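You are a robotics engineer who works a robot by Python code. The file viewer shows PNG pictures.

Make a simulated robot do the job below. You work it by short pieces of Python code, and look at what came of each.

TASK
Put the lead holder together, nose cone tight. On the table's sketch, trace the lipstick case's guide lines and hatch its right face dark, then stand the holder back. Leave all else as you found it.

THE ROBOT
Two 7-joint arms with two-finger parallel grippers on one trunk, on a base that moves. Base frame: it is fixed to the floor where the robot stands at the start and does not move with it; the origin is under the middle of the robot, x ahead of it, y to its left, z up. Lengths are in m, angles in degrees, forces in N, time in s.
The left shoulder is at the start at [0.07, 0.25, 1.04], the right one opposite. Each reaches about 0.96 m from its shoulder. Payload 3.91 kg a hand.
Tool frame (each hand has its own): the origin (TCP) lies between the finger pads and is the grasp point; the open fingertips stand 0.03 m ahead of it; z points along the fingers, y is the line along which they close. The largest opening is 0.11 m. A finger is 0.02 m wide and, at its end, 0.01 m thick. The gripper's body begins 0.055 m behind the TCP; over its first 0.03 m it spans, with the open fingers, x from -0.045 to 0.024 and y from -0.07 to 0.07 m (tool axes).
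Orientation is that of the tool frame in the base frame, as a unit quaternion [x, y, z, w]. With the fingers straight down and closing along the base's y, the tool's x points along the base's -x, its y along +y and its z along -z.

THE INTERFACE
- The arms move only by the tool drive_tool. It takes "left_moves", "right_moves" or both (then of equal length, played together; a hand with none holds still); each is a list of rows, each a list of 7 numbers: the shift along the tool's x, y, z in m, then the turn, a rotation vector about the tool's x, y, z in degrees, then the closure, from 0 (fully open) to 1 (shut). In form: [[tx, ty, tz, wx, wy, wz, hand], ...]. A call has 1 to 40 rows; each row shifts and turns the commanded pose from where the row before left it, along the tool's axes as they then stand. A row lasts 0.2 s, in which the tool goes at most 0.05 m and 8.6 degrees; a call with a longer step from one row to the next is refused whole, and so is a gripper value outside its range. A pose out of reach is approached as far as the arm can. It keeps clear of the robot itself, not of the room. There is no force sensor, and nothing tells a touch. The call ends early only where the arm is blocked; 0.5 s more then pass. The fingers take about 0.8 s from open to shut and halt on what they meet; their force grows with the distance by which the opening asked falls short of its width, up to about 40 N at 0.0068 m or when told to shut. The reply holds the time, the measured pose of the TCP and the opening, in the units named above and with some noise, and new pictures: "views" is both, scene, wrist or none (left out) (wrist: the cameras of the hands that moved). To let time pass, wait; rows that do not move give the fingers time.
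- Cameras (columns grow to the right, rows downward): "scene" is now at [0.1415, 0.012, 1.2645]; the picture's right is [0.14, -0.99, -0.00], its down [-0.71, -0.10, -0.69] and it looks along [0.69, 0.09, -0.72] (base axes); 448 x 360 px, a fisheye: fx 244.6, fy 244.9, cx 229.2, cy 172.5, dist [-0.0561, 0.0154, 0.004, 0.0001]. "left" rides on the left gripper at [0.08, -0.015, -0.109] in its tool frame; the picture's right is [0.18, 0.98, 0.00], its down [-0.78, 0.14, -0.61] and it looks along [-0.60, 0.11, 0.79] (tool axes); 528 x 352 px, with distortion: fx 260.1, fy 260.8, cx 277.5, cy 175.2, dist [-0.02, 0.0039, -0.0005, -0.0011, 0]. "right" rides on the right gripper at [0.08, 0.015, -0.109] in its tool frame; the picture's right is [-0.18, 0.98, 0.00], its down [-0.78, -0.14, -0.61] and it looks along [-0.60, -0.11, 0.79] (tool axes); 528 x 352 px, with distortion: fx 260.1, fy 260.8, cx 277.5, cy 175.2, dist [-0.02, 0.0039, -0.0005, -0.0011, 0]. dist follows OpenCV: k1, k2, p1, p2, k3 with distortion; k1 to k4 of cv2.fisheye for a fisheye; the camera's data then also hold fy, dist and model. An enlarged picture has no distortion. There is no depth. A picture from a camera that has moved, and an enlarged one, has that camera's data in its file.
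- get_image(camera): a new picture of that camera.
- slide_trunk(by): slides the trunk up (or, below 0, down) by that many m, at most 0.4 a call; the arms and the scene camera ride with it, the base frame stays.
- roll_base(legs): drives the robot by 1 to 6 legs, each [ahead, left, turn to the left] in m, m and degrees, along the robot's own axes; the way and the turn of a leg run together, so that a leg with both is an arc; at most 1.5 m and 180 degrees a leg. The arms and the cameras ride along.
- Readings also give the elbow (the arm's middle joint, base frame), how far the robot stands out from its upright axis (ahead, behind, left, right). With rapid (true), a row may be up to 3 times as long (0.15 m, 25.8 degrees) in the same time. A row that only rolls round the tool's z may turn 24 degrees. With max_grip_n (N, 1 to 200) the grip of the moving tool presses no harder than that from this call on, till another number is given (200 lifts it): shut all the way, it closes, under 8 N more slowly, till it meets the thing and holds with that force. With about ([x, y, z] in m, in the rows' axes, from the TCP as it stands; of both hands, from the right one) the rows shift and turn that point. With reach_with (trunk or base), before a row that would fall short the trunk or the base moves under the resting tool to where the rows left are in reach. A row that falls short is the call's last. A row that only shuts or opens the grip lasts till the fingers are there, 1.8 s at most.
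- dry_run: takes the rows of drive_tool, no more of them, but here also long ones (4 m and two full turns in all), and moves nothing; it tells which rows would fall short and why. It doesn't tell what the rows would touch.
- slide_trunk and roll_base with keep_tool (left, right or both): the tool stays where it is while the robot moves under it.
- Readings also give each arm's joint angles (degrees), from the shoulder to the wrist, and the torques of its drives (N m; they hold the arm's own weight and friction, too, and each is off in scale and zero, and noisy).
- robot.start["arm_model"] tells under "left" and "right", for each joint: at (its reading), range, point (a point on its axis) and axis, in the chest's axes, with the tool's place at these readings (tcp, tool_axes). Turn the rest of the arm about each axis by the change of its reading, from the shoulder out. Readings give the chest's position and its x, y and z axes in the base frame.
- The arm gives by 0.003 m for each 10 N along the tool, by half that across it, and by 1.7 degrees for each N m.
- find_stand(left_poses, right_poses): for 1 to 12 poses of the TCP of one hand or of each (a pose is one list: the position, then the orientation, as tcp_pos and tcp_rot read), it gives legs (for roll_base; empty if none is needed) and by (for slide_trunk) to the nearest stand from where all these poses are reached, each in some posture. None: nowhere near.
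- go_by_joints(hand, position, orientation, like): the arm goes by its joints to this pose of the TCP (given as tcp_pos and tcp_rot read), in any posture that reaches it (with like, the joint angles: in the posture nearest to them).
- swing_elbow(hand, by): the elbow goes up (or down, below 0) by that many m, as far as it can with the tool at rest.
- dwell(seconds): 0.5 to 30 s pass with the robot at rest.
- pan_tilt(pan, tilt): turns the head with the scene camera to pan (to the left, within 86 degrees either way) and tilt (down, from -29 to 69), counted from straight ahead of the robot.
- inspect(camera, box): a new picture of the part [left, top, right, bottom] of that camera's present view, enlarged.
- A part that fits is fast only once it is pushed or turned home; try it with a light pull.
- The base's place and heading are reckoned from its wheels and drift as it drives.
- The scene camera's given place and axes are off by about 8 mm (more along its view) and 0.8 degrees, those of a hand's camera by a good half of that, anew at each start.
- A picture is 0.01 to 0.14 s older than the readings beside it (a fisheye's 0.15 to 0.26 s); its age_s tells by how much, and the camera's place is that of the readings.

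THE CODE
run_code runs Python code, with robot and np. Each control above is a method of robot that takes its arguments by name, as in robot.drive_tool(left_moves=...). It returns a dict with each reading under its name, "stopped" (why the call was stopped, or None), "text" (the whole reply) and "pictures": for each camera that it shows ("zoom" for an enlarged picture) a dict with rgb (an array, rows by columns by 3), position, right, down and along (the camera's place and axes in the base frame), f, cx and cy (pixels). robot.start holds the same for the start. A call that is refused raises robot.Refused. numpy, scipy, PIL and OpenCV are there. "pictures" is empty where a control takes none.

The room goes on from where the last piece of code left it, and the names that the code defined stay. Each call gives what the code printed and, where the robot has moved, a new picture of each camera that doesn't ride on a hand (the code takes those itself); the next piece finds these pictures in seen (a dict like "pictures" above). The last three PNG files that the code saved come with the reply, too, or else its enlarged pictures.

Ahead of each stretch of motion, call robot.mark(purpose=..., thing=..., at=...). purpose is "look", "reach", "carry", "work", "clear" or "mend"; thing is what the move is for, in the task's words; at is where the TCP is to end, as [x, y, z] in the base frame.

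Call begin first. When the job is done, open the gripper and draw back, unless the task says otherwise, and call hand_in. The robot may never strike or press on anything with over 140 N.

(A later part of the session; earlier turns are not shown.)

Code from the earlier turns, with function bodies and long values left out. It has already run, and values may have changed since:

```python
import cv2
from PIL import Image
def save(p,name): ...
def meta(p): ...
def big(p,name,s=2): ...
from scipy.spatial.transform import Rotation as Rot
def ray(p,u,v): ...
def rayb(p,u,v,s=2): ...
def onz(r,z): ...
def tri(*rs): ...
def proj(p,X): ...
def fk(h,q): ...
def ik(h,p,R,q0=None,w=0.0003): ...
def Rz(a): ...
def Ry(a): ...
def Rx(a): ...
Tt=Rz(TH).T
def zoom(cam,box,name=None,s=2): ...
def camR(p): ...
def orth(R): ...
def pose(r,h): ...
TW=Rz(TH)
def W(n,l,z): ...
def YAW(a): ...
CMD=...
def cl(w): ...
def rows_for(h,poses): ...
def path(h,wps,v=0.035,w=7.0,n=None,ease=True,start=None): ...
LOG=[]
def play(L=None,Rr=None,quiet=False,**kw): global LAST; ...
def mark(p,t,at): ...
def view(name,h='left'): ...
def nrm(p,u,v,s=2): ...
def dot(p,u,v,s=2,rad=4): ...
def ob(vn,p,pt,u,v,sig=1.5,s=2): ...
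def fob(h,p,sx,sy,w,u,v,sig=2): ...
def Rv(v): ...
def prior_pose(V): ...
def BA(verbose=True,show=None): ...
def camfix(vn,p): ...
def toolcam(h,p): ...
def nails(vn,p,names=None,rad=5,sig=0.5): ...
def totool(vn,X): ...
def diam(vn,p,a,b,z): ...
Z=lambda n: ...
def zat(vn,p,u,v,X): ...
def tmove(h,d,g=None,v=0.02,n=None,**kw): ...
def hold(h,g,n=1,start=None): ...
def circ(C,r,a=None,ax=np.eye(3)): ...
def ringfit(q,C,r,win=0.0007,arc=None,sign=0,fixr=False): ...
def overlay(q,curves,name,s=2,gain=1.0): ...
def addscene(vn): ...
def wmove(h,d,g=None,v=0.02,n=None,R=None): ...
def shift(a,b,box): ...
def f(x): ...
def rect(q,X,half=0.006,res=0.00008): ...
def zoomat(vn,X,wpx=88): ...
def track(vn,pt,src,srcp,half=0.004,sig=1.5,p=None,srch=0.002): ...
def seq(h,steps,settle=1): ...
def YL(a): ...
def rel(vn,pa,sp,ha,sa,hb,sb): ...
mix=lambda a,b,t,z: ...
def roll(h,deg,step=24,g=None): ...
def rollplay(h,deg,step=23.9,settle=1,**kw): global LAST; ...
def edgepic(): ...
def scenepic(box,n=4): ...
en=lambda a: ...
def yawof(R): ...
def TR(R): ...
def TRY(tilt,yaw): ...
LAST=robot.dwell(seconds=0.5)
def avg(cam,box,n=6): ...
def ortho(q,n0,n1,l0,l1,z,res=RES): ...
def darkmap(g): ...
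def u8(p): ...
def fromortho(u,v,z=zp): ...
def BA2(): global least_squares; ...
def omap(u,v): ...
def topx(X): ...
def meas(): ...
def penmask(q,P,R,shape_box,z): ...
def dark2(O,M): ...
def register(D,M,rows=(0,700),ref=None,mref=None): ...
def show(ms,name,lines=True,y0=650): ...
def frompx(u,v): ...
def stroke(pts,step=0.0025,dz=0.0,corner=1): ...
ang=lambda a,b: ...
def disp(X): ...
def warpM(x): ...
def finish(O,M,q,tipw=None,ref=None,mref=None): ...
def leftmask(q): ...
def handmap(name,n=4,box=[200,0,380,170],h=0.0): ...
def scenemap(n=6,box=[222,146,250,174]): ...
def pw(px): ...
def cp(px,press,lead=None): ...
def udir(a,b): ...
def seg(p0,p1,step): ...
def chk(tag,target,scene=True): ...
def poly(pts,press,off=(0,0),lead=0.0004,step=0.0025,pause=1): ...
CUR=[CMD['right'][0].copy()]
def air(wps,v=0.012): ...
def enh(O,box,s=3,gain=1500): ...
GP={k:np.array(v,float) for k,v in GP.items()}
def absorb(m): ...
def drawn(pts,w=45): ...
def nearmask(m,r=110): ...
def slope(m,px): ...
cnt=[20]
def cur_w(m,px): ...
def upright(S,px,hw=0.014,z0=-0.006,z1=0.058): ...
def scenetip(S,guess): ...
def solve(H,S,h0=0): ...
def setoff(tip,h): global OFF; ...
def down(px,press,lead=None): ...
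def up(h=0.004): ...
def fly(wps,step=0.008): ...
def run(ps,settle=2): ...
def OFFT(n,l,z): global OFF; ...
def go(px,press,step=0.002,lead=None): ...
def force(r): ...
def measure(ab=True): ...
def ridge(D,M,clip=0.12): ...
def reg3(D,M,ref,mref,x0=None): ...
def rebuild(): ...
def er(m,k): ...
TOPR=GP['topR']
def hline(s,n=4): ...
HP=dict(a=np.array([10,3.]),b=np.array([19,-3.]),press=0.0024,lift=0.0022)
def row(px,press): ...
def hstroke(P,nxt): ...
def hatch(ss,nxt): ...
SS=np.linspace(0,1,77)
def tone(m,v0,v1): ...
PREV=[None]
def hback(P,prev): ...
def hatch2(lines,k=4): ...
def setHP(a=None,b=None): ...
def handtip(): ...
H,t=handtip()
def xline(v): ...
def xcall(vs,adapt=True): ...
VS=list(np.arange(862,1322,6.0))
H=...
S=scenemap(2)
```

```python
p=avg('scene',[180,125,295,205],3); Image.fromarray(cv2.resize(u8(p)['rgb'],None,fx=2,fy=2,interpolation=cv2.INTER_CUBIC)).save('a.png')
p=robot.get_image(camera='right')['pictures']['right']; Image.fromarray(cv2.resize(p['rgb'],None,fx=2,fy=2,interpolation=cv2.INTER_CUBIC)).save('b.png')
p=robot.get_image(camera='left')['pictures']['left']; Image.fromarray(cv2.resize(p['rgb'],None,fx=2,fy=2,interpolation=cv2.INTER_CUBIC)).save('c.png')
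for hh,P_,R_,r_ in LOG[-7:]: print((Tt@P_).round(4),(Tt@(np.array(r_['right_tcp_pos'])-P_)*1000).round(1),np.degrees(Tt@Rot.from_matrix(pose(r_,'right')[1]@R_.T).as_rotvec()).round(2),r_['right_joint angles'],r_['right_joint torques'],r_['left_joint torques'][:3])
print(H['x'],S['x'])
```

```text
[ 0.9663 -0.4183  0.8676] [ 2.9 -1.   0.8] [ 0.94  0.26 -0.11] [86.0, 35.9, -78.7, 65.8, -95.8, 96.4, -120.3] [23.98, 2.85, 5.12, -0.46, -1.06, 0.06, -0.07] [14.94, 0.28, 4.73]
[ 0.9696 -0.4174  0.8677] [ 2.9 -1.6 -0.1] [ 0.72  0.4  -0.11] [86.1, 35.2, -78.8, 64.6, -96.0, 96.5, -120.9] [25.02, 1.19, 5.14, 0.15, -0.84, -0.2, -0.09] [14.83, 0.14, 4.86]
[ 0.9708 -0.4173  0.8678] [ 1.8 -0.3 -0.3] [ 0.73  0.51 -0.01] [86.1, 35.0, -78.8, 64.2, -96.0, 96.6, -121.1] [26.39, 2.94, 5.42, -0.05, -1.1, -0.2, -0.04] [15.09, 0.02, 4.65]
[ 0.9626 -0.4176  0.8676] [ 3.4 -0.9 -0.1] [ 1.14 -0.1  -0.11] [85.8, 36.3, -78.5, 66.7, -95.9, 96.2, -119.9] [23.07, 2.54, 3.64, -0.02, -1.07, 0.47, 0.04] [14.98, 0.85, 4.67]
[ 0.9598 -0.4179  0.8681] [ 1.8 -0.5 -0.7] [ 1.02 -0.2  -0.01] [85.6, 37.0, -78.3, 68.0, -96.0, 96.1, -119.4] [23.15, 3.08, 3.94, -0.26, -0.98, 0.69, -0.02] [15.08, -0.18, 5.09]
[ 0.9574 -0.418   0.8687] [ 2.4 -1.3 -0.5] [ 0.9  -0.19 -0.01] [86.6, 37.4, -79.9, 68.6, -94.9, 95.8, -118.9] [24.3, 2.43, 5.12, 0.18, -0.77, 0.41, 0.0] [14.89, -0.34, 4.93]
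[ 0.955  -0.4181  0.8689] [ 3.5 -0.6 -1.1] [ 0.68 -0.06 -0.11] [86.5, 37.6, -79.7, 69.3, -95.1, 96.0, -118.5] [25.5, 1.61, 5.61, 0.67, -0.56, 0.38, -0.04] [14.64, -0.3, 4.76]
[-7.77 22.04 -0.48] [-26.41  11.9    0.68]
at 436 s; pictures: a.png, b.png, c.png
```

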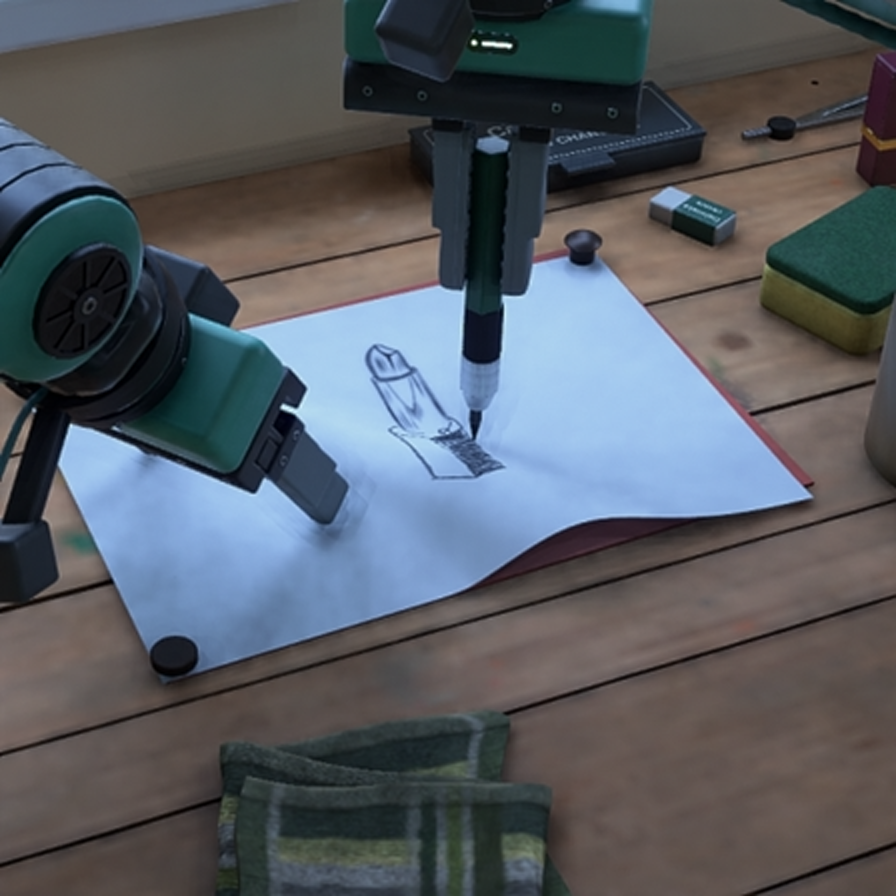

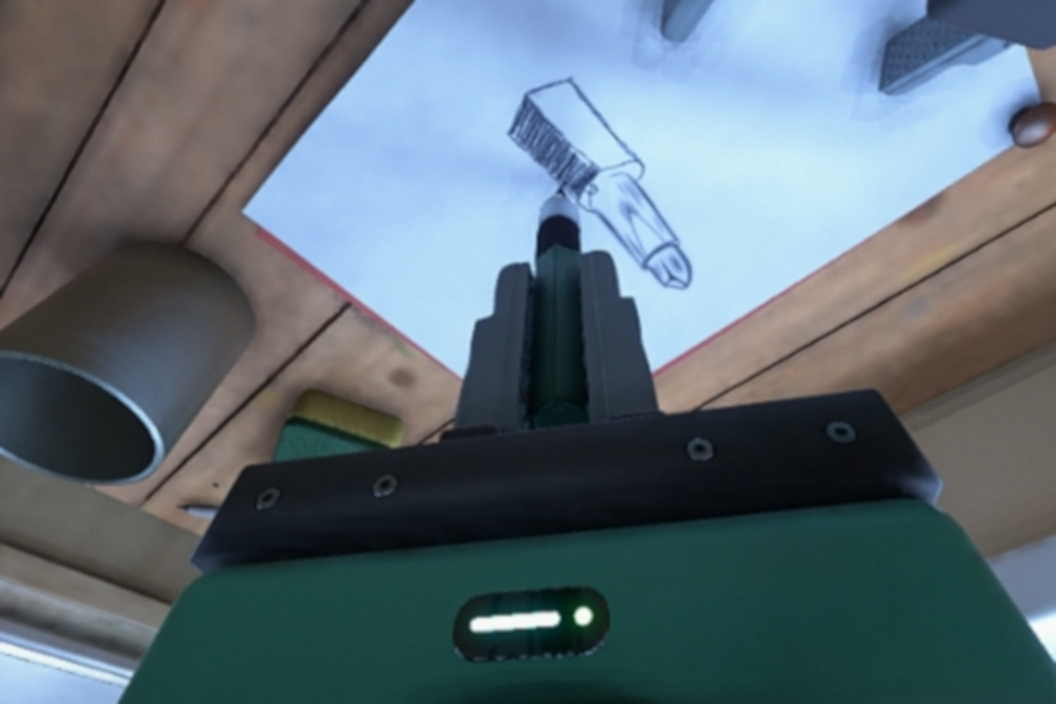

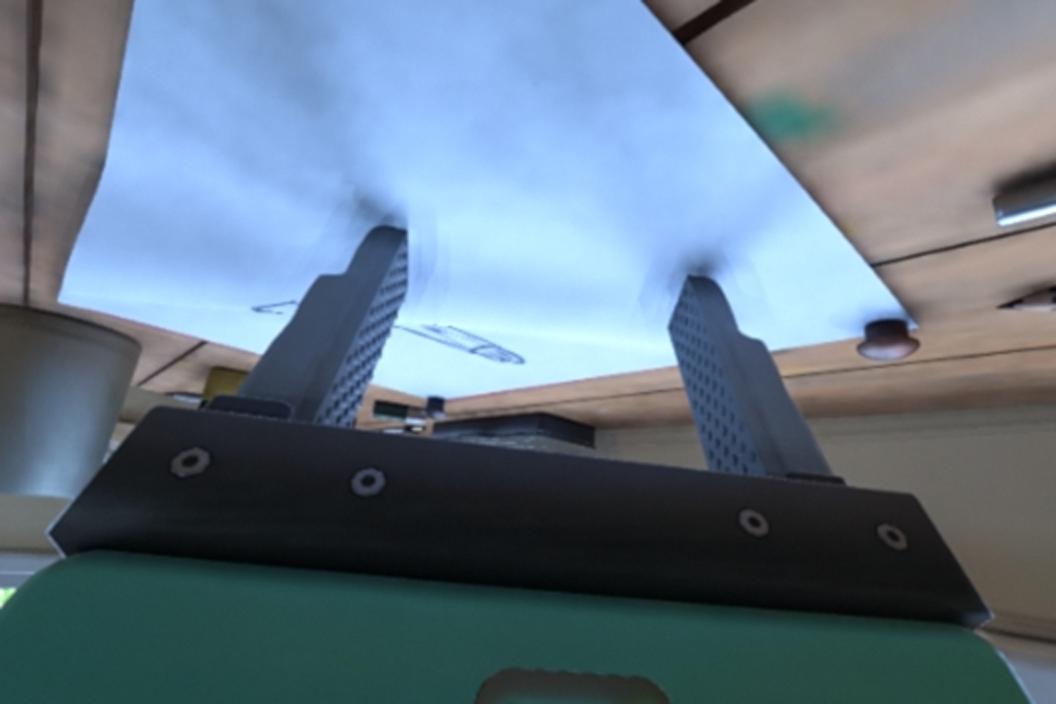

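```python
t=CUR[0]+TW@np.array([0.0035,-0.0003,0]); mark('mend','sketch sheet (ease the wave flat)',t)
ps=seg(CUR[0],t,0.001); CUR[0]=t; r=run(ps,2)
H,S,tip,h=measure(ab=False); show([H,S],'a.png',True,700)
p=avg('scene',[180,125,295,205],2); Image.fromarray(cv2.resize(u8(p)['rgb'],None,fx=2,fy=2,interpolation=cv2.INTER_CUBIC)).save('b.png')
```

```text
right t 437.6 T [ 0.9609 -0.42    0.8682] err mm [ 2.4 -1.7 -0.7] deg [ 0.5   0.42 -0.11] w 0.0146 q [86.6, 36.8, -79.8, 67.7, -95.1, 96.5, -119.3] tq [25.94, 0.85, 6.45, 0.39, -0.73, -0.45, 0.01]
reg [ 7.58  8.15 -0.49] 0.496 [-18.42  -0.22   0.3 ] 0.546 tip [587.7 881.2] h -0.04 0.94 [6. 2.] F (np.float64(4.8), np.float64(4.6))
at 438 s; pictures: scene, a.png, b.png
```

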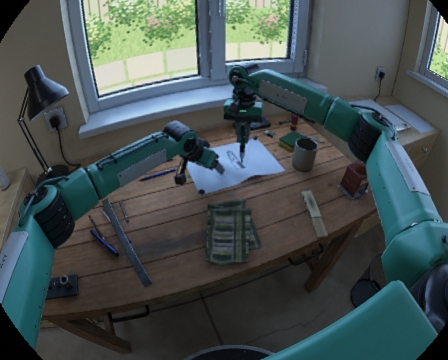

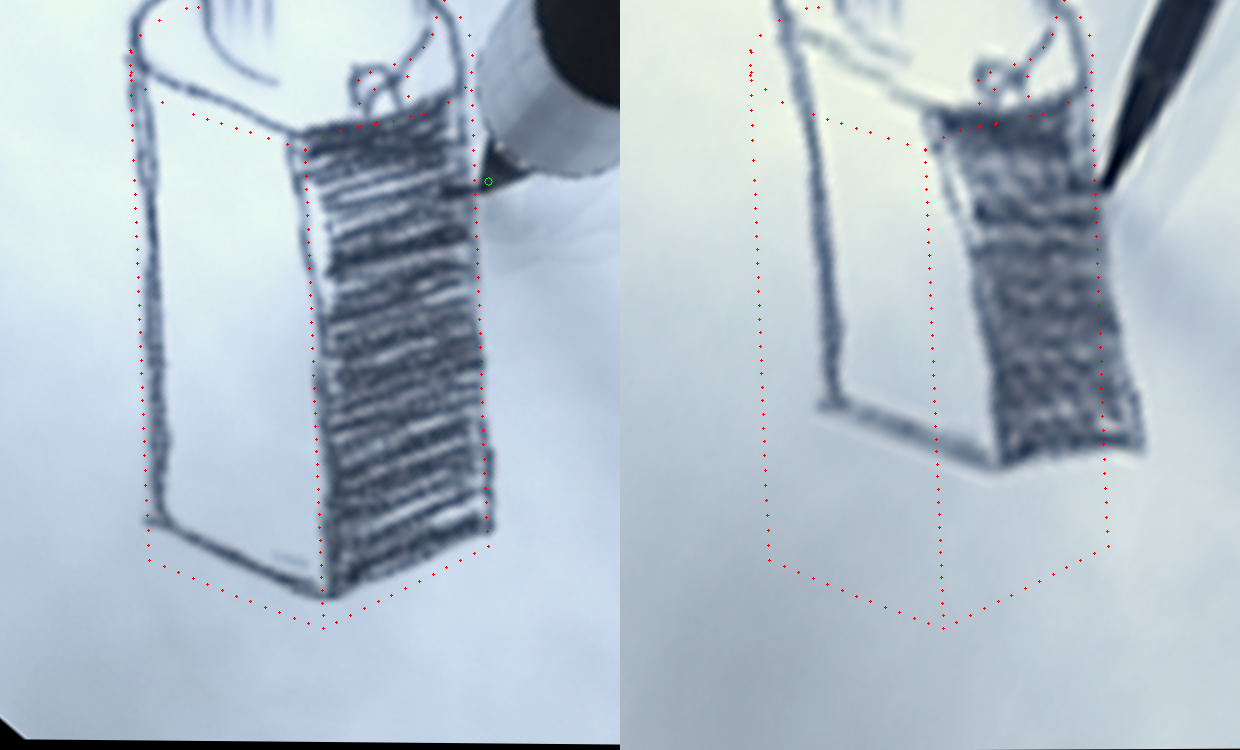

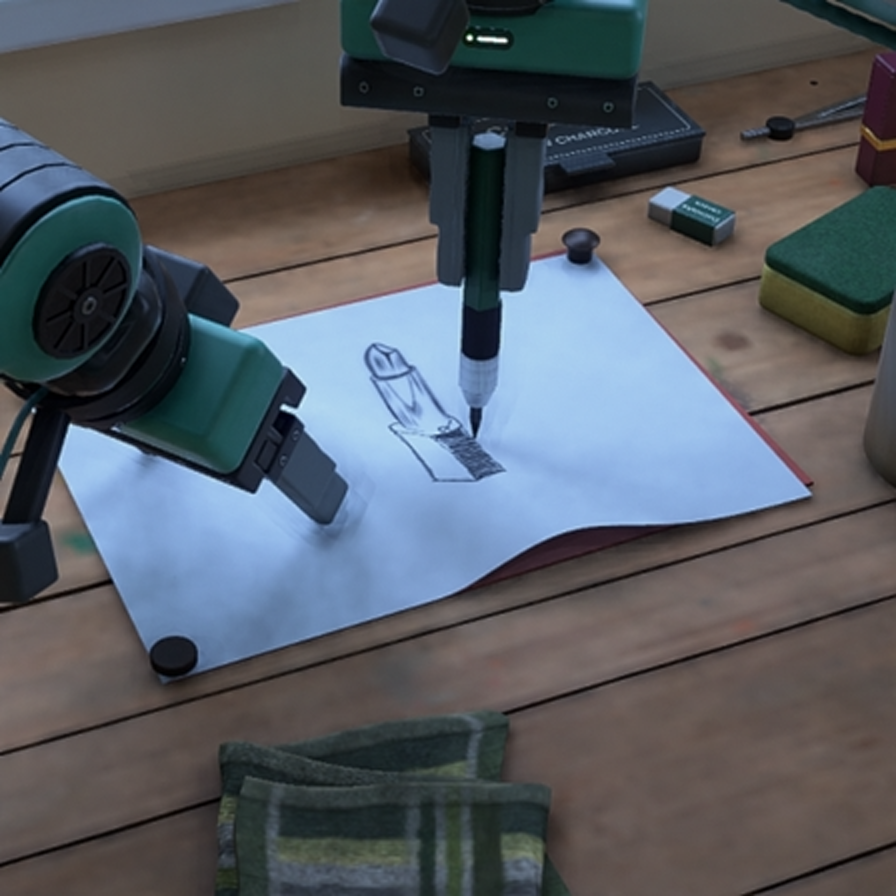

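```python
t=CUR[0]+TW@np.array([0.0035,0.0,0]); ps=seg(CUR[0],t,0.001); CUR[0]=t; r=run(ps,2)
H,S,tip,h=measure(ab=False); show([H,S],'a.png',True,700)
p=avg('scene',[180,125,295,205],2); Image.fromarray(cv2.resize(u8(p)['rgb'],None,fx=2,fy=2,interpolation=cv2.INTER_CUBIC)).save('b.png')
```

```text
right t 438.9 T [ 0.9634 -0.4193  0.8682] err mm [ 1.4 -0.9 -0.7] deg [ 0.29  0.67 -0.01] w 0.0146 q [86.7, 36.4, -79.9, 66.8, -95.1, 96.6, -119.7] tq [24.66, 0.71, 5.59, 0.55, -0.71, -0.83, -0.01]
reg [  8.57 -22.57  -0.45] 0.749 [ -7.12 -15.24   0.06] 0.554 tip [581.  893.7] h 1.64 0.95 [3.7 1.2] F (np.float64(6.8), np.float64(7.0))
at 439 s; pictures: scene, a.png, b.png
```

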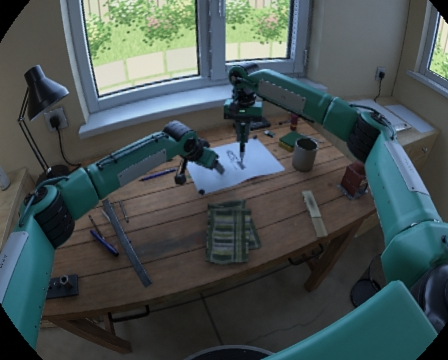

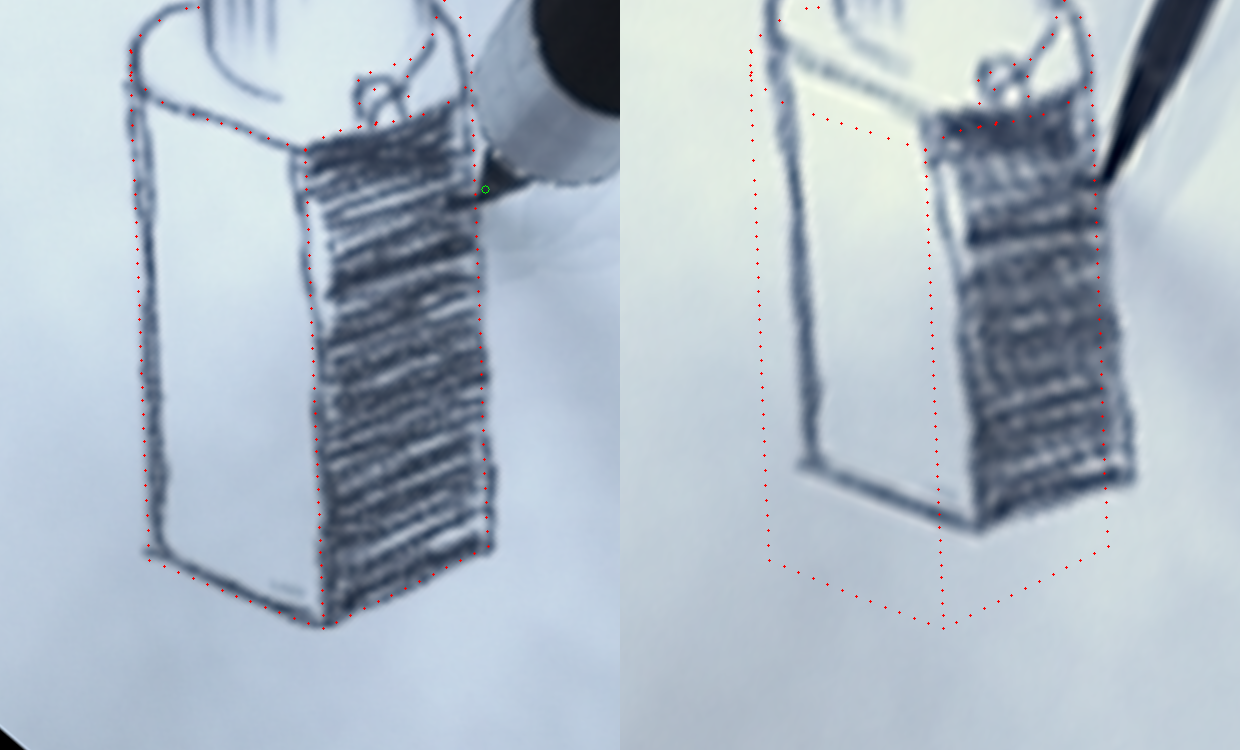

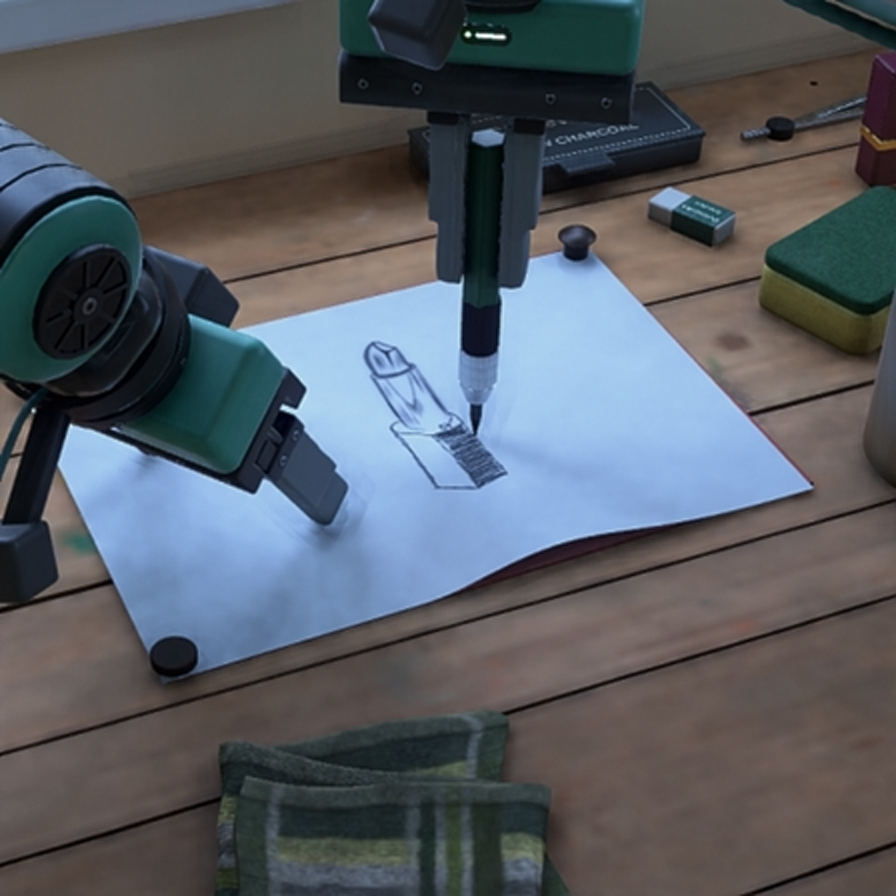

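```python
t=CUR[0]+TW@np.array([0.0028,0.0,0]); ps=seg(CUR[0],t,0.001); CUR[0]=t; r=run(ps,2)
H,S,tip,h=measure(ab=False); show([H,S],'a.png',True,700)
p=avg('scene',[180,125,295,205],2); Image.fromarray(cv2.resize(u8(p)['rgb'],None,fx=2,fy=2,interpolation=cv2.INTER_CUBIC)).save('b.png')
```

```text
right t 440.0 T [ 0.9664 -0.4198  0.8686] err mm [ 1.6 -1.4 -0.3] deg [ 0.28  0.55 -0.01] w 0.0146 q [86.8, 36.1, -80.0, 66.1, -95.3, 96.6, -120.1] tq [25.75, 0.75, 5.98, 1.18, -0.54, -0.71, 0.01]
reg [ 14.45 -15.3   -0.15] 0.944 [ -1.43 -24.24  -0.05] 0.959 tip [592.9 857.2] h 0.23 0.95 [5.3 1.8] F (np.float64(5.4), np.float64(5.7))
at 440 s; pictures: scene, a.png, b.png
```

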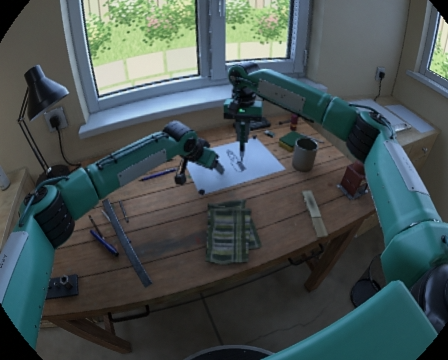

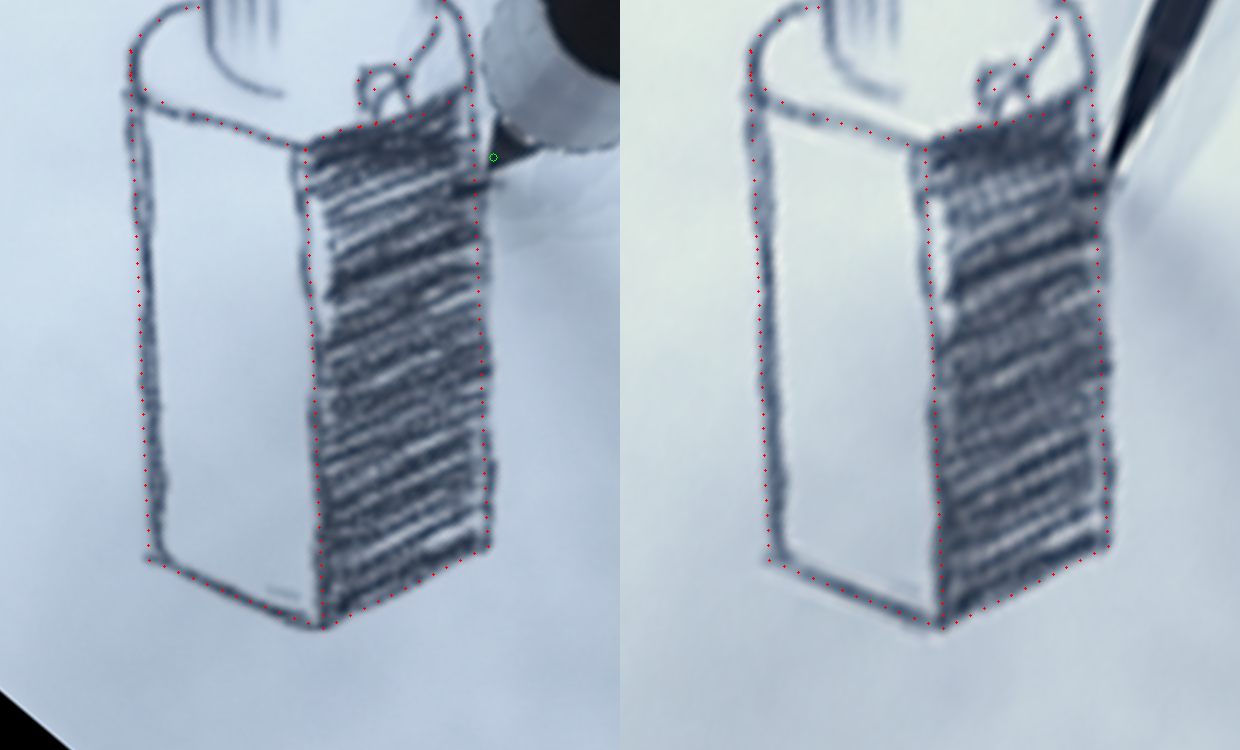

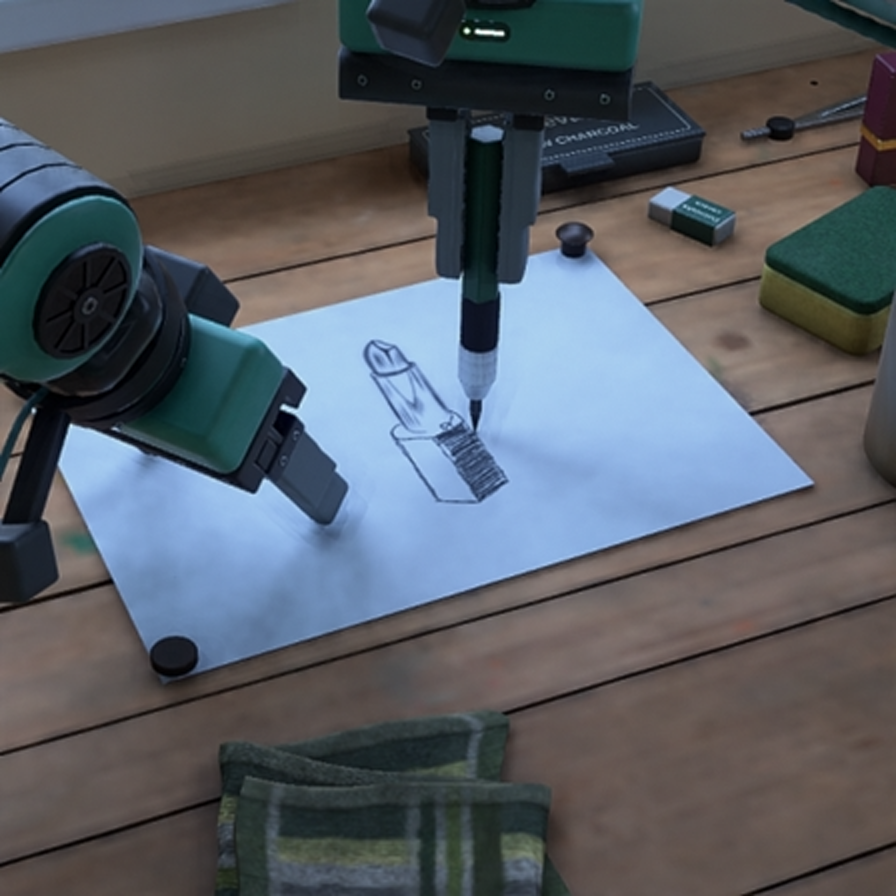

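```python
t=CUR[0]+TW@np.array([-0.001,0.0012,0.003]); ps=seg(CUR[0],t,0.002); CUR[0]=t
ps+=up(0.008); r=play(None,ps,quiet=True)
mark('work','hatch the right face a second time',cp(hline(1)[-1],0.002))
r=run(air([((480,1120),0.009),((420,1312),0.0065),((428,1312),0.005)]),3)
H,S,tip,h=measure(ab=False); show([H,S],'a.png',True,700)
```

```text
right t 443.1 T [ 0.9243 -0.4047  0.8691] err mm [ 2.6 -3.1 -4.7] deg [ 0.12  0.1  -0.11] w 0.0146 q [85.9, 40.4, -79.5, 78.3, -94.7, 96.9, -112.2] tq [27.13, 0.29, 8.42, 1.52, -0.02, -0.23, 0.01]
reg [ 16.73 -19.54  -0.08] 0.951 [ -0.6  -28.19  -0.04] 0.967 tip [ 422.2 1268.3] h 0.43 0.76 [2.6 0.9] F (np.float64(0.7), np.float64(0.5))
at 443 s; pictures: scene, a.png
```

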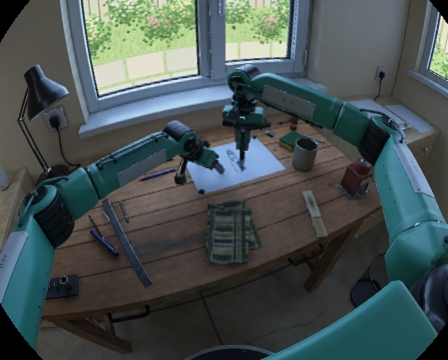

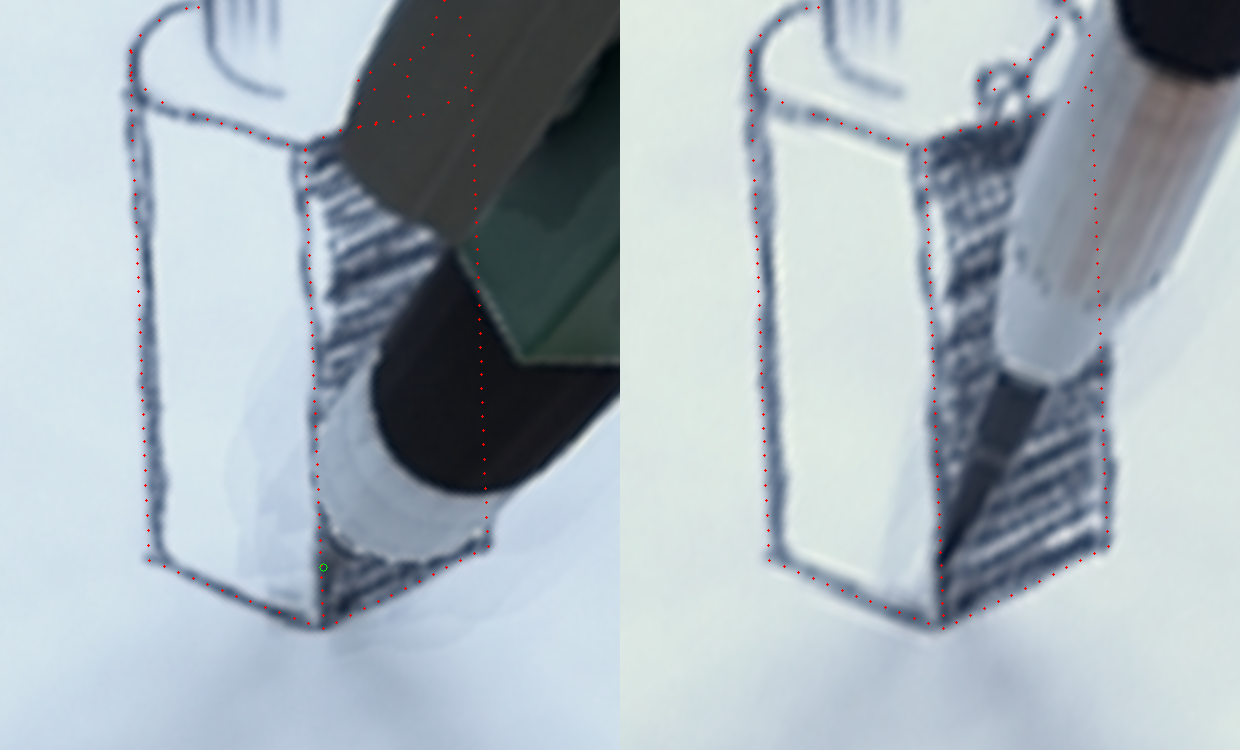

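```python
for hh,P_,R_,r_ in LOG[-32:]: print(r_['time_s'],(Tt@P_).round(4),(Tt@(np.array(r_['right_tcp_pos'])-P_)*1000).round(1),r_['chest position'][2])
```

```text
247.1 [ 0.9757 -0.382   0.8706] [-1.6 -2.3 -1.9] 1.0376
251.6 [ 0.9743 -0.3815  0.8706] [-1.6 -1.   1. ] 1.0376
254.5 [ 0.9599 -0.3834  0.8667] [-2.5  0.5  1.7] 1.0376
258.4 [ 0.9257 -0.3851  0.8667] [-1.5 -0.8  1.9] 1.0376
261.9 [ 0.9207 -0.4021  0.8703] [-1.3 -0.9 -0.2] 1.0376
270.3 [ 0.9231 -0.4023  0.87  ] [-1.7 -1.9 -1.7] 1.0367
278.7 [ 0.9255 -0.4022  0.87  ] [-1.2 -1.5 -0.9] 1.0367
287.0 [ 0.928  -0.4021  0.87  ] [-1.  -1.1 -1. ] 1.0367
295.5 [ 0.9304 -0.402   0.87  ] [-2.1 -3.4 -0.6] 1.0367
303.8 [ 0.9328 -0.4019  0.87  ] [-1.8 -1.8  0.6] 1.041
312.1 [ 0.9353 -0.4018  0.87  ] [-1.  -2.2  0.6] 1.041
320.5 [ 0.9377 -0.4017  0.87  ] [-0.2 -2.8 -0.4] 1.041
328.2 [ 0.9473 -0.4192  0.865 ] [-1.1 -2.5  3.7] 1.04
336.3 [ 0.9496 -0.4191  0.865 ] [-0.4 -1.9  1.5] 1.04
344.4 [ 0.9519 -0.4189  0.8656] [-0.2 -1.   2. ] 1.0399
352.6 [ 0.9543 -0.4188  0.8656] [-0.2  0.   2.8] 1.037
360.7 [ 0.9566 -0.4187  0.8656] [ 1.1 -0.5  2.9] 1.0371
368.8 [ 0.959  -0.4186  0.8656] [ 0.2 -2.1  2.2] 1.037
377.1 [ 0.9614 -0.4185  0.8668] [ 0.9 -0.3  1.4] 1.037
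385.4 [ 0.9638 -0.4184  0.8674] [ 0.7 -0.6  0.4] 1.037
393.5 [ 0.9663 -0.4183  0.8676] [ 2.9 -1.   0.8] 1.037
401.7 [ 0.9696 -0.4174  0.8677] [ 2.9 -1.6 -0.1] 1.037
405.7 [ 0.9708 -0.4173  0.8678] [ 1.8 -0.3 -0.3] 1.037
413.9 [ 0.9626 -0.4176  0.8676] [ 3.4 -0.9 -0.1] 1.037
421.3 [ 0.9598 -0.4179  0.8681] [ 1.8 -0.5 -0.7] 1.037
428.8 [ 0.9574 -0.418   0.8687] [ 2.4 -1.3 -0.5] 1.0358
436.3 [ 0.955  -0.4181  0.8689] [ 3.5 -0.6 -1.1] 1.0358
437.6 [ 0.9585 -0.4184  0.8689] [ 2.4 -1.7 -0.7] 1.0358
438.9 [ 0.962  -0.4184  0.8689] [ 1.4 -0.9 -0.7] 1.0358
440.0 [ 0.9648 -0.4184  0.8689] [ 1.6 -1.4 -0.3] 1.0358
441.3 [ 0.9638 -0.4172  0.8768] [ 2.6 -1.9 -4.9] 1.0364
443.1 [ 0.9217 -0.4016  0.8738] [ 2.6 -3.1 -4.7] 1.0364
at 443 s; pictures: none, as the robot has not moved
```

```python
CMD['right'][0]=CMD['right'][0]+TW@np.array([4.1,-0.6,-4.3])/1000; CUR[0]=CMD['right'][0].copy()
RES_={'left':np.zeros(3),'right':np.zeros(3)}
def rows_for(h,poses):
    P,R,g=CMD[h]; P=P+RES_[h]; rows=[]
    for p,r,gg in poses:
        d=np.round(R.T@(p-P),4); rows.append([*map(float,d),*map(float,np.degrees(Rot.from_matrix(R.T@r).as_rotvec())),float(gg)]); P,R=P+R@d,r
    RES_[h]=P-poses[-1][0]; return rows
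SL=-0.13
def yline(va):
    ua=np.interp(va,GP['mid'][:,1],GP['mid'][:,0])+3; u=np.arange(ua,600.); v=va+SL*(u-ua)
    ok=(u<=np.interp(v,GP['right'][:,1],GP['right'][:,0])-1)&(v<=np.interp(u,GP['botR'][:,0],GP['botR'][:,1])-6)
    ub=u[ok].max(); m=max(1,int(np.ceil((ub-ua)/58))); uu=np.linspace(ua,ub,m+1); return np.stack([uu,va+SL*(uu-ua)],1)
HP=dict(a=np.array([9,3.]),b=np.array([24,1.]),press=0.0027,tilt=0.0004,lift=0.0035,dz=0.0)
def ystroke(P,N):
    a,b=HP['a'],HP['b']; pr=HP['press']-HP['dz']; lf=HP['lift']+HP['dz']; n=len(P)-1
    ps=[row(P[0]+a,pr),row(P[0]+a+(b-a)*0.6,pr)]+[row(P[i]+b,pr+HP['tilt']*i/n) for i in range(1,n+1)]+[row(P[-1]+b,pr+HP['tilt'])]
    q=P[-1]+b-[14,-2]; ps+=[row(q,-lf)]
    if N is not None: ps+=[row(q*0.12+(N[0]+a)*0.88,-lf-0.0005),row(N[0]+a,-0.0015-HP['dz'])]
    return ps
def ycall(vs,nxt,pre=[]):
    L=[yline(v) for v in vs]+[yline(nxt)]; ps=list(pre)
    for i in range(len(vs)): ps+=ystroke(L[i],L[i+1])
    r=play(None,ps+[ps[-1]]*2,quiet=True)
    cnt[0]+=1; H=handmap('r%d'%cnt[0],n=2); S=scenemap(n=2); tip,h,a,mx,res=solve(H,S); h-=0.4; tip=tip+slope(H,tip)*0.4
    print(r['time_s'],'next',L[-1][0].round(),'tip err',(tip-L[-1][0]).round(1),'h',round(h,1),mx,'reg',H['score'],S['score'],S['x'],'tcp err',(Tt@(np.array(r['right_tcp_pos'])-CMD['right'][0])*1000).round(1),'chest',r['chest position'][2])
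    return H,S
YS=list(np.arange(1306,850,-6.0))
H,S=ycall(YS[0:4],YS[4],pre=[row(yline(YS[0])[0]+HP['a']-[0,15],-0.003),row(yline(YS[0])[0]+HP['a'],-0.0015)])
show([H,S],'a.png',False,900)
```

```text
450.1 next [ 424. 1282.] tip err [ 3.8 -5.9] h 2.0 0.78 reg 0.952 0.969 [  1.52 -30.19  -0.11] tcp err [-0.2 -1.9 -0.5] chest 1.0364
at 450 s; pictures: scene, a.png
```

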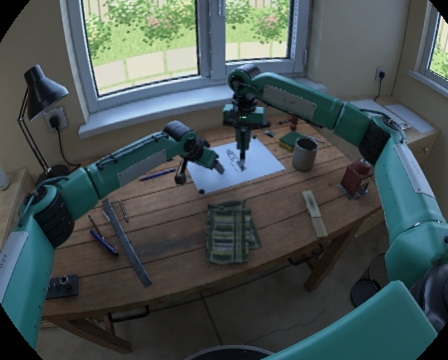

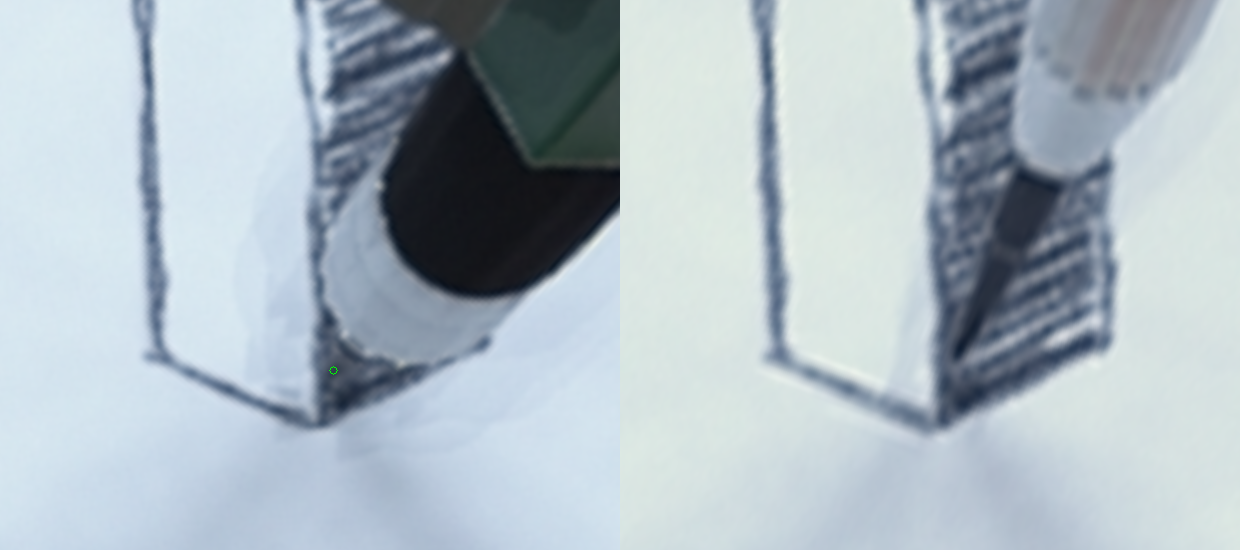

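```python
HP['a']=np.array([7,6.]); HP['b']=np.array([24,4.])
def ypass(i0,i1):
    for i in range(i0,i1,4):
        H,S=ycall(YS[i:i+4],YS[min(i+4,len(YS)-1)])
        if min(H['score'],S['score'])<0.88: print('guard at',i+4); break
    return H,S
H,S=ypass(4,16); show([H,S],'a.png',False,900)
print(tone(S,1255,1290))
```

```text
457.6 next [ 423. 1258.] tip err [3.9 0.9] h 1.5 0.77 reg 0.949 0.969 [  1.16 -29.08  -0.14] tcp err [-0.5 -2.3 -0.2] chest 1.0364
465.3 next [ 422. 1234.] tip err [-1.  -4.4] h 0.6 0.76 reg 0.948 0.964 [ -0.14 -29.73  -0.13] tcp err [-0.3 -0.9 -0.1] chest 1.0293
473.0 next [ 422. 1210.] tip err [3.2 4.2] h 2.6 0.77 reg 0.948 0.967 [ -0.47 -29.45  -0.13] tcp err [-1.6 -1.3 -0.8] chest 1.0293
[0.7, 0.71, 0.71, 0.7, 0.65, 0.61, 0.64, 0.62, 0.6, 0.47, 0.39]
at 473 s; pictures: scene, a.png
```

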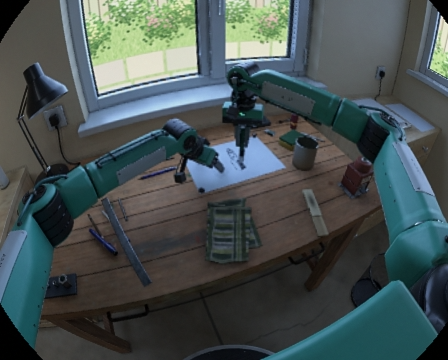

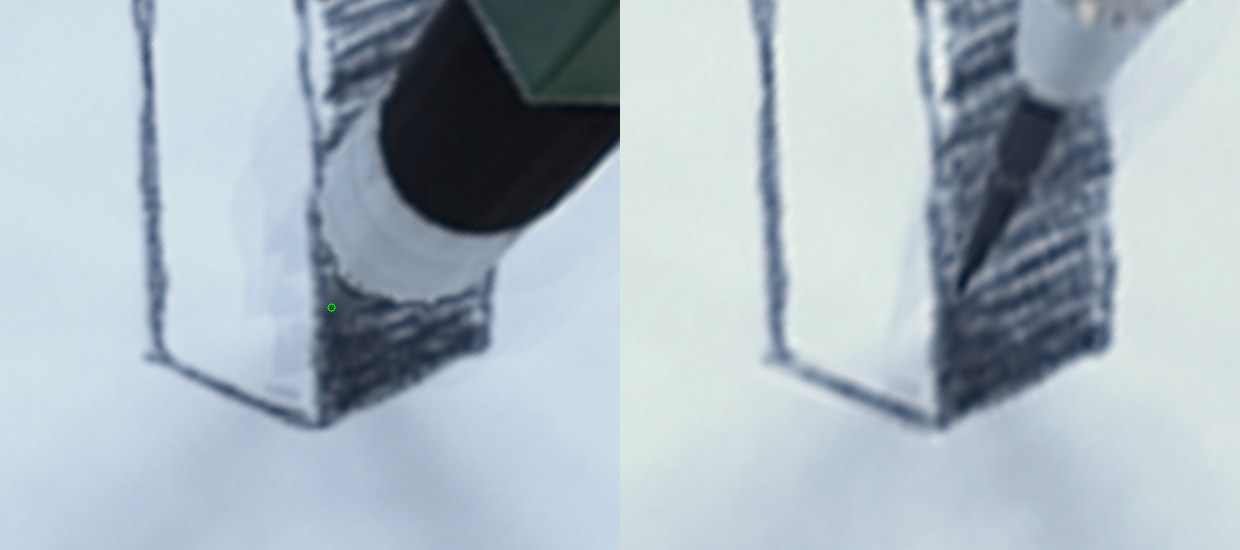

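```python
HP['a']=np.array([5,4.]); HP['b']=np.array([28,3.])
H,S=ypass(16,36); show([H,S],'a.png',False,800)
print(tone(S,1160,1210),LAST['left_joint torques'])
```

```text
480.8 next [ 421. 1186.] tip err [-5.8 -3.6] h 1.7 0.78 reg 0.938 0.965 [  0.11 -29.27  -0.13] tcp err [-1.4 -1.1 -1.3] chest 1.0293
488.5 next [ 420. 1162.] tip err [3.2 4.5] h 2.1 0.79 reg 0.934 0.965 [  0.89 -28.72  -0.12] tcp err [-1.8 -2.9 -0.6] chest 1.0319
496.2 next [ 419. 1138.] tip err [5.8 5.9] h 1.9 0.79 reg 0.932 0.964 [  0.29 -29.16  -0.11] tcp err [-1.7 -4.1 -0.7] chest 1.0319
504.2 next [ 418. 1114.] tip err [-2.  -3.6] h 2.4 0.75 reg 0.931 0.965 [  0.63 -28.72  -0.11] tcp err [-0.9 -1.9  0.4] chest 1.0319
511.8 next [ 417. 1090.] tip err [-6.   0.4] h 3.1 0.73 reg 0.928 0.965 [  0.31 -28.69  -0.12] tcp err [-1.3 -1.2 -0.5] chest 1.0319
[0.68, 0.72, 0.69, 0.67, 0.69, 0.7, 0.67, 0.63, 0.62, 0.61, 0.43] [14.63, -0.31, 4.86, -0.16, -0.09, -0.5, -0.08]
at 512 s; pictures: scene, a.png
```

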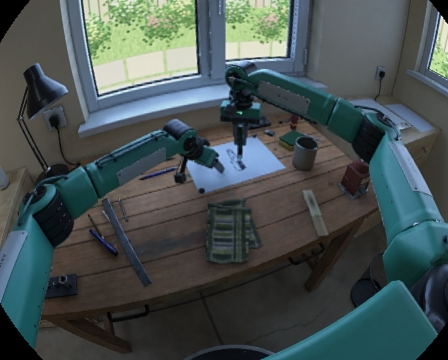

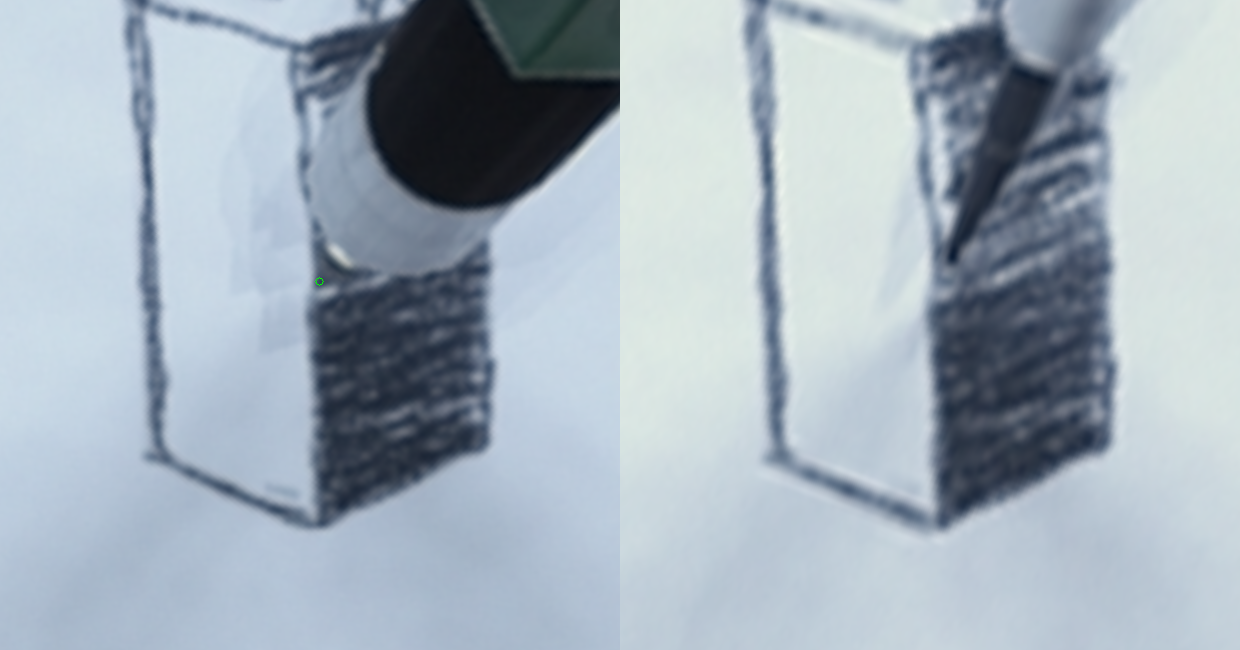

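```python
HP['a']=np.array([4,4.]); HP['b']=np.array([31,3.]); HP['press']=0.0028
H,S=ypass(36,56); show([H,S],'a.png',False,700)
print(tone(S,1060,1110))
```

```text
519.5 next [ 416. 1066.] tip err [-0.5  3.9] h 0.9 0.71 reg 0.927 0.962 [  2.04 -28.73  -0.13] tcp err [-0.4 -1.9 -2. ] chest 1.0379
527.2 next [ 415. 1042.] tip err [-5.8 -2.3] h 3.2 0.77 reg 0.928 0.958 [  2.45 -27.85  -0.13] tcp err [-0.1 -2.   1.2] chest 1.0379
534.9 next [ 414. 1018.] tip err [-3.1 -1.7] h 1.9 0.78 reg 0.926 0.958 [  2.71 -28.02  -0.13] tcp err [-1.5 -2.3  0.1] chest 1.0379
542.6 next [413. 994.] tip err [-4.3 -1.1] h 2.1 0.81 reg 0.927 0.955 [  2.06 -27.04  -0.11] tcp err [-1.8 -2.8 -1.4] chest 1.0379
550.4 next [413. 970.] tip err [-9.5 -0.4] h 2.9 0.88 reg 0.932 0.951 [  1.91 -27.15  -0.1 ] tcp err [-1.7 -0.9  0.6] chest 1.0379
[0.66, 0.71, 0.7, 0.68, 0.67, 0.66, 0.6, 0.6, 0.63, 0.59, 0.22]
at 550 s; pictures: scene, a.png
```

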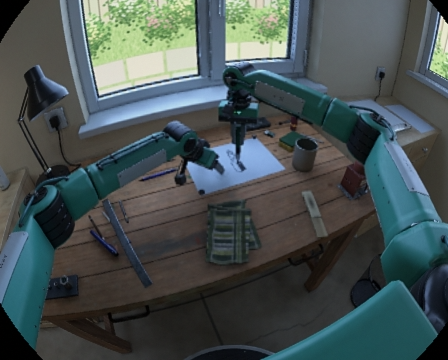

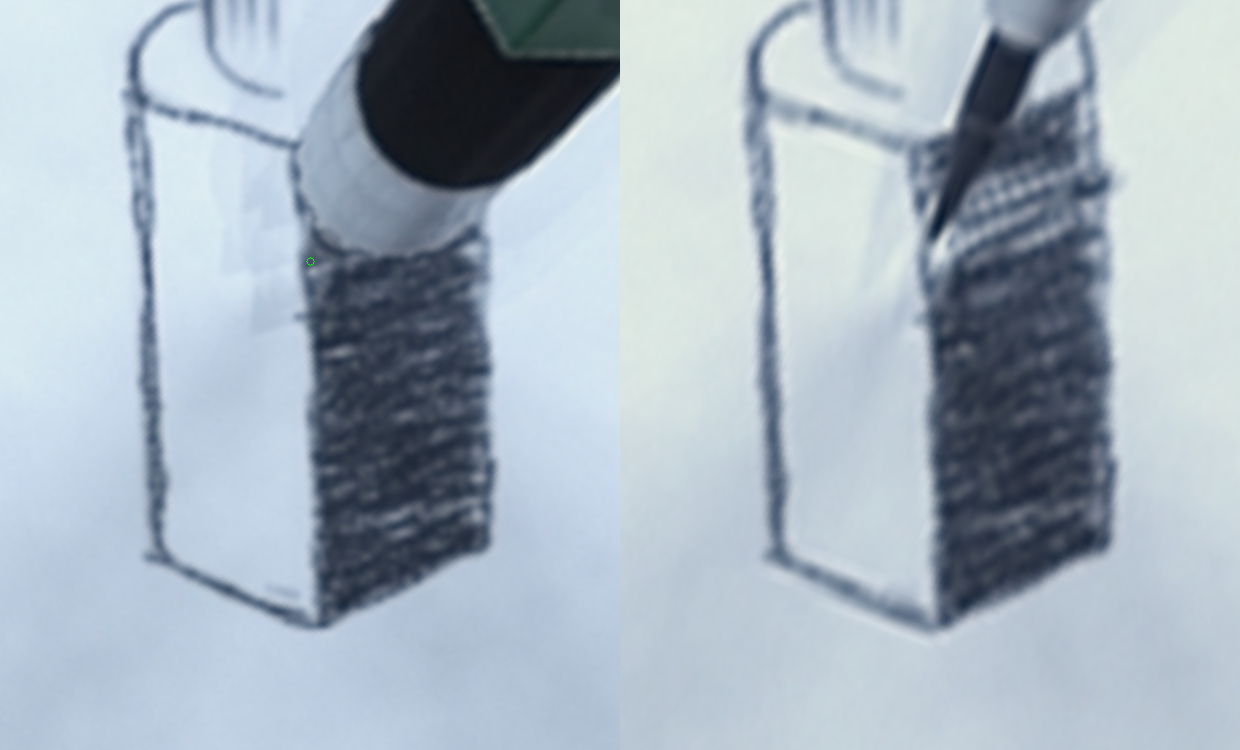

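```python
HP['a']=np.array([8,4.]); HP['b']=np.array([33,3.]); HP['press']=0.0030
print(YS[56],YS[71],YS[-1],len(YS))
H,S=ypass(56,72); show([H,S],'a.png',False,700)
```

```text
970.0 880.0 856.0 76
558.1 next [412. 946.] tip err [5.8 3.1] h 2.1 0.89 reg 0.925 0.953 [  2.88 -26.58  -0.1 ] tcp err [-2.  -2.5 -1.2] chest 1.0379
565.8 next [411. 922.] tip err [-9.2  0.3] h 1.5 0.92 reg 0.934 0.946 [  3.   -26.14  -0.1 ] tcp err [-0.7 -1.7 -1.2] chest 1.0379
573.5 next [410. 898.] tip err [-4.1 -5.1] h 1.2 0.93 reg 0.935 0.944 [  2.13 -25.9   -0.1 ] tcp err [-0.9 -1.1 -0.9] chest 1.0379
581.2 next [409. 874.] tip err [ -0.5 -16. ] h 2.1 0.93 reg 0.933 0.941 [  2.32 -25.96  -0.1 ] tcp err [-0.4 -1.6  0.7] chest 1.0379
at 581 s; pictures: scene, a.png
```

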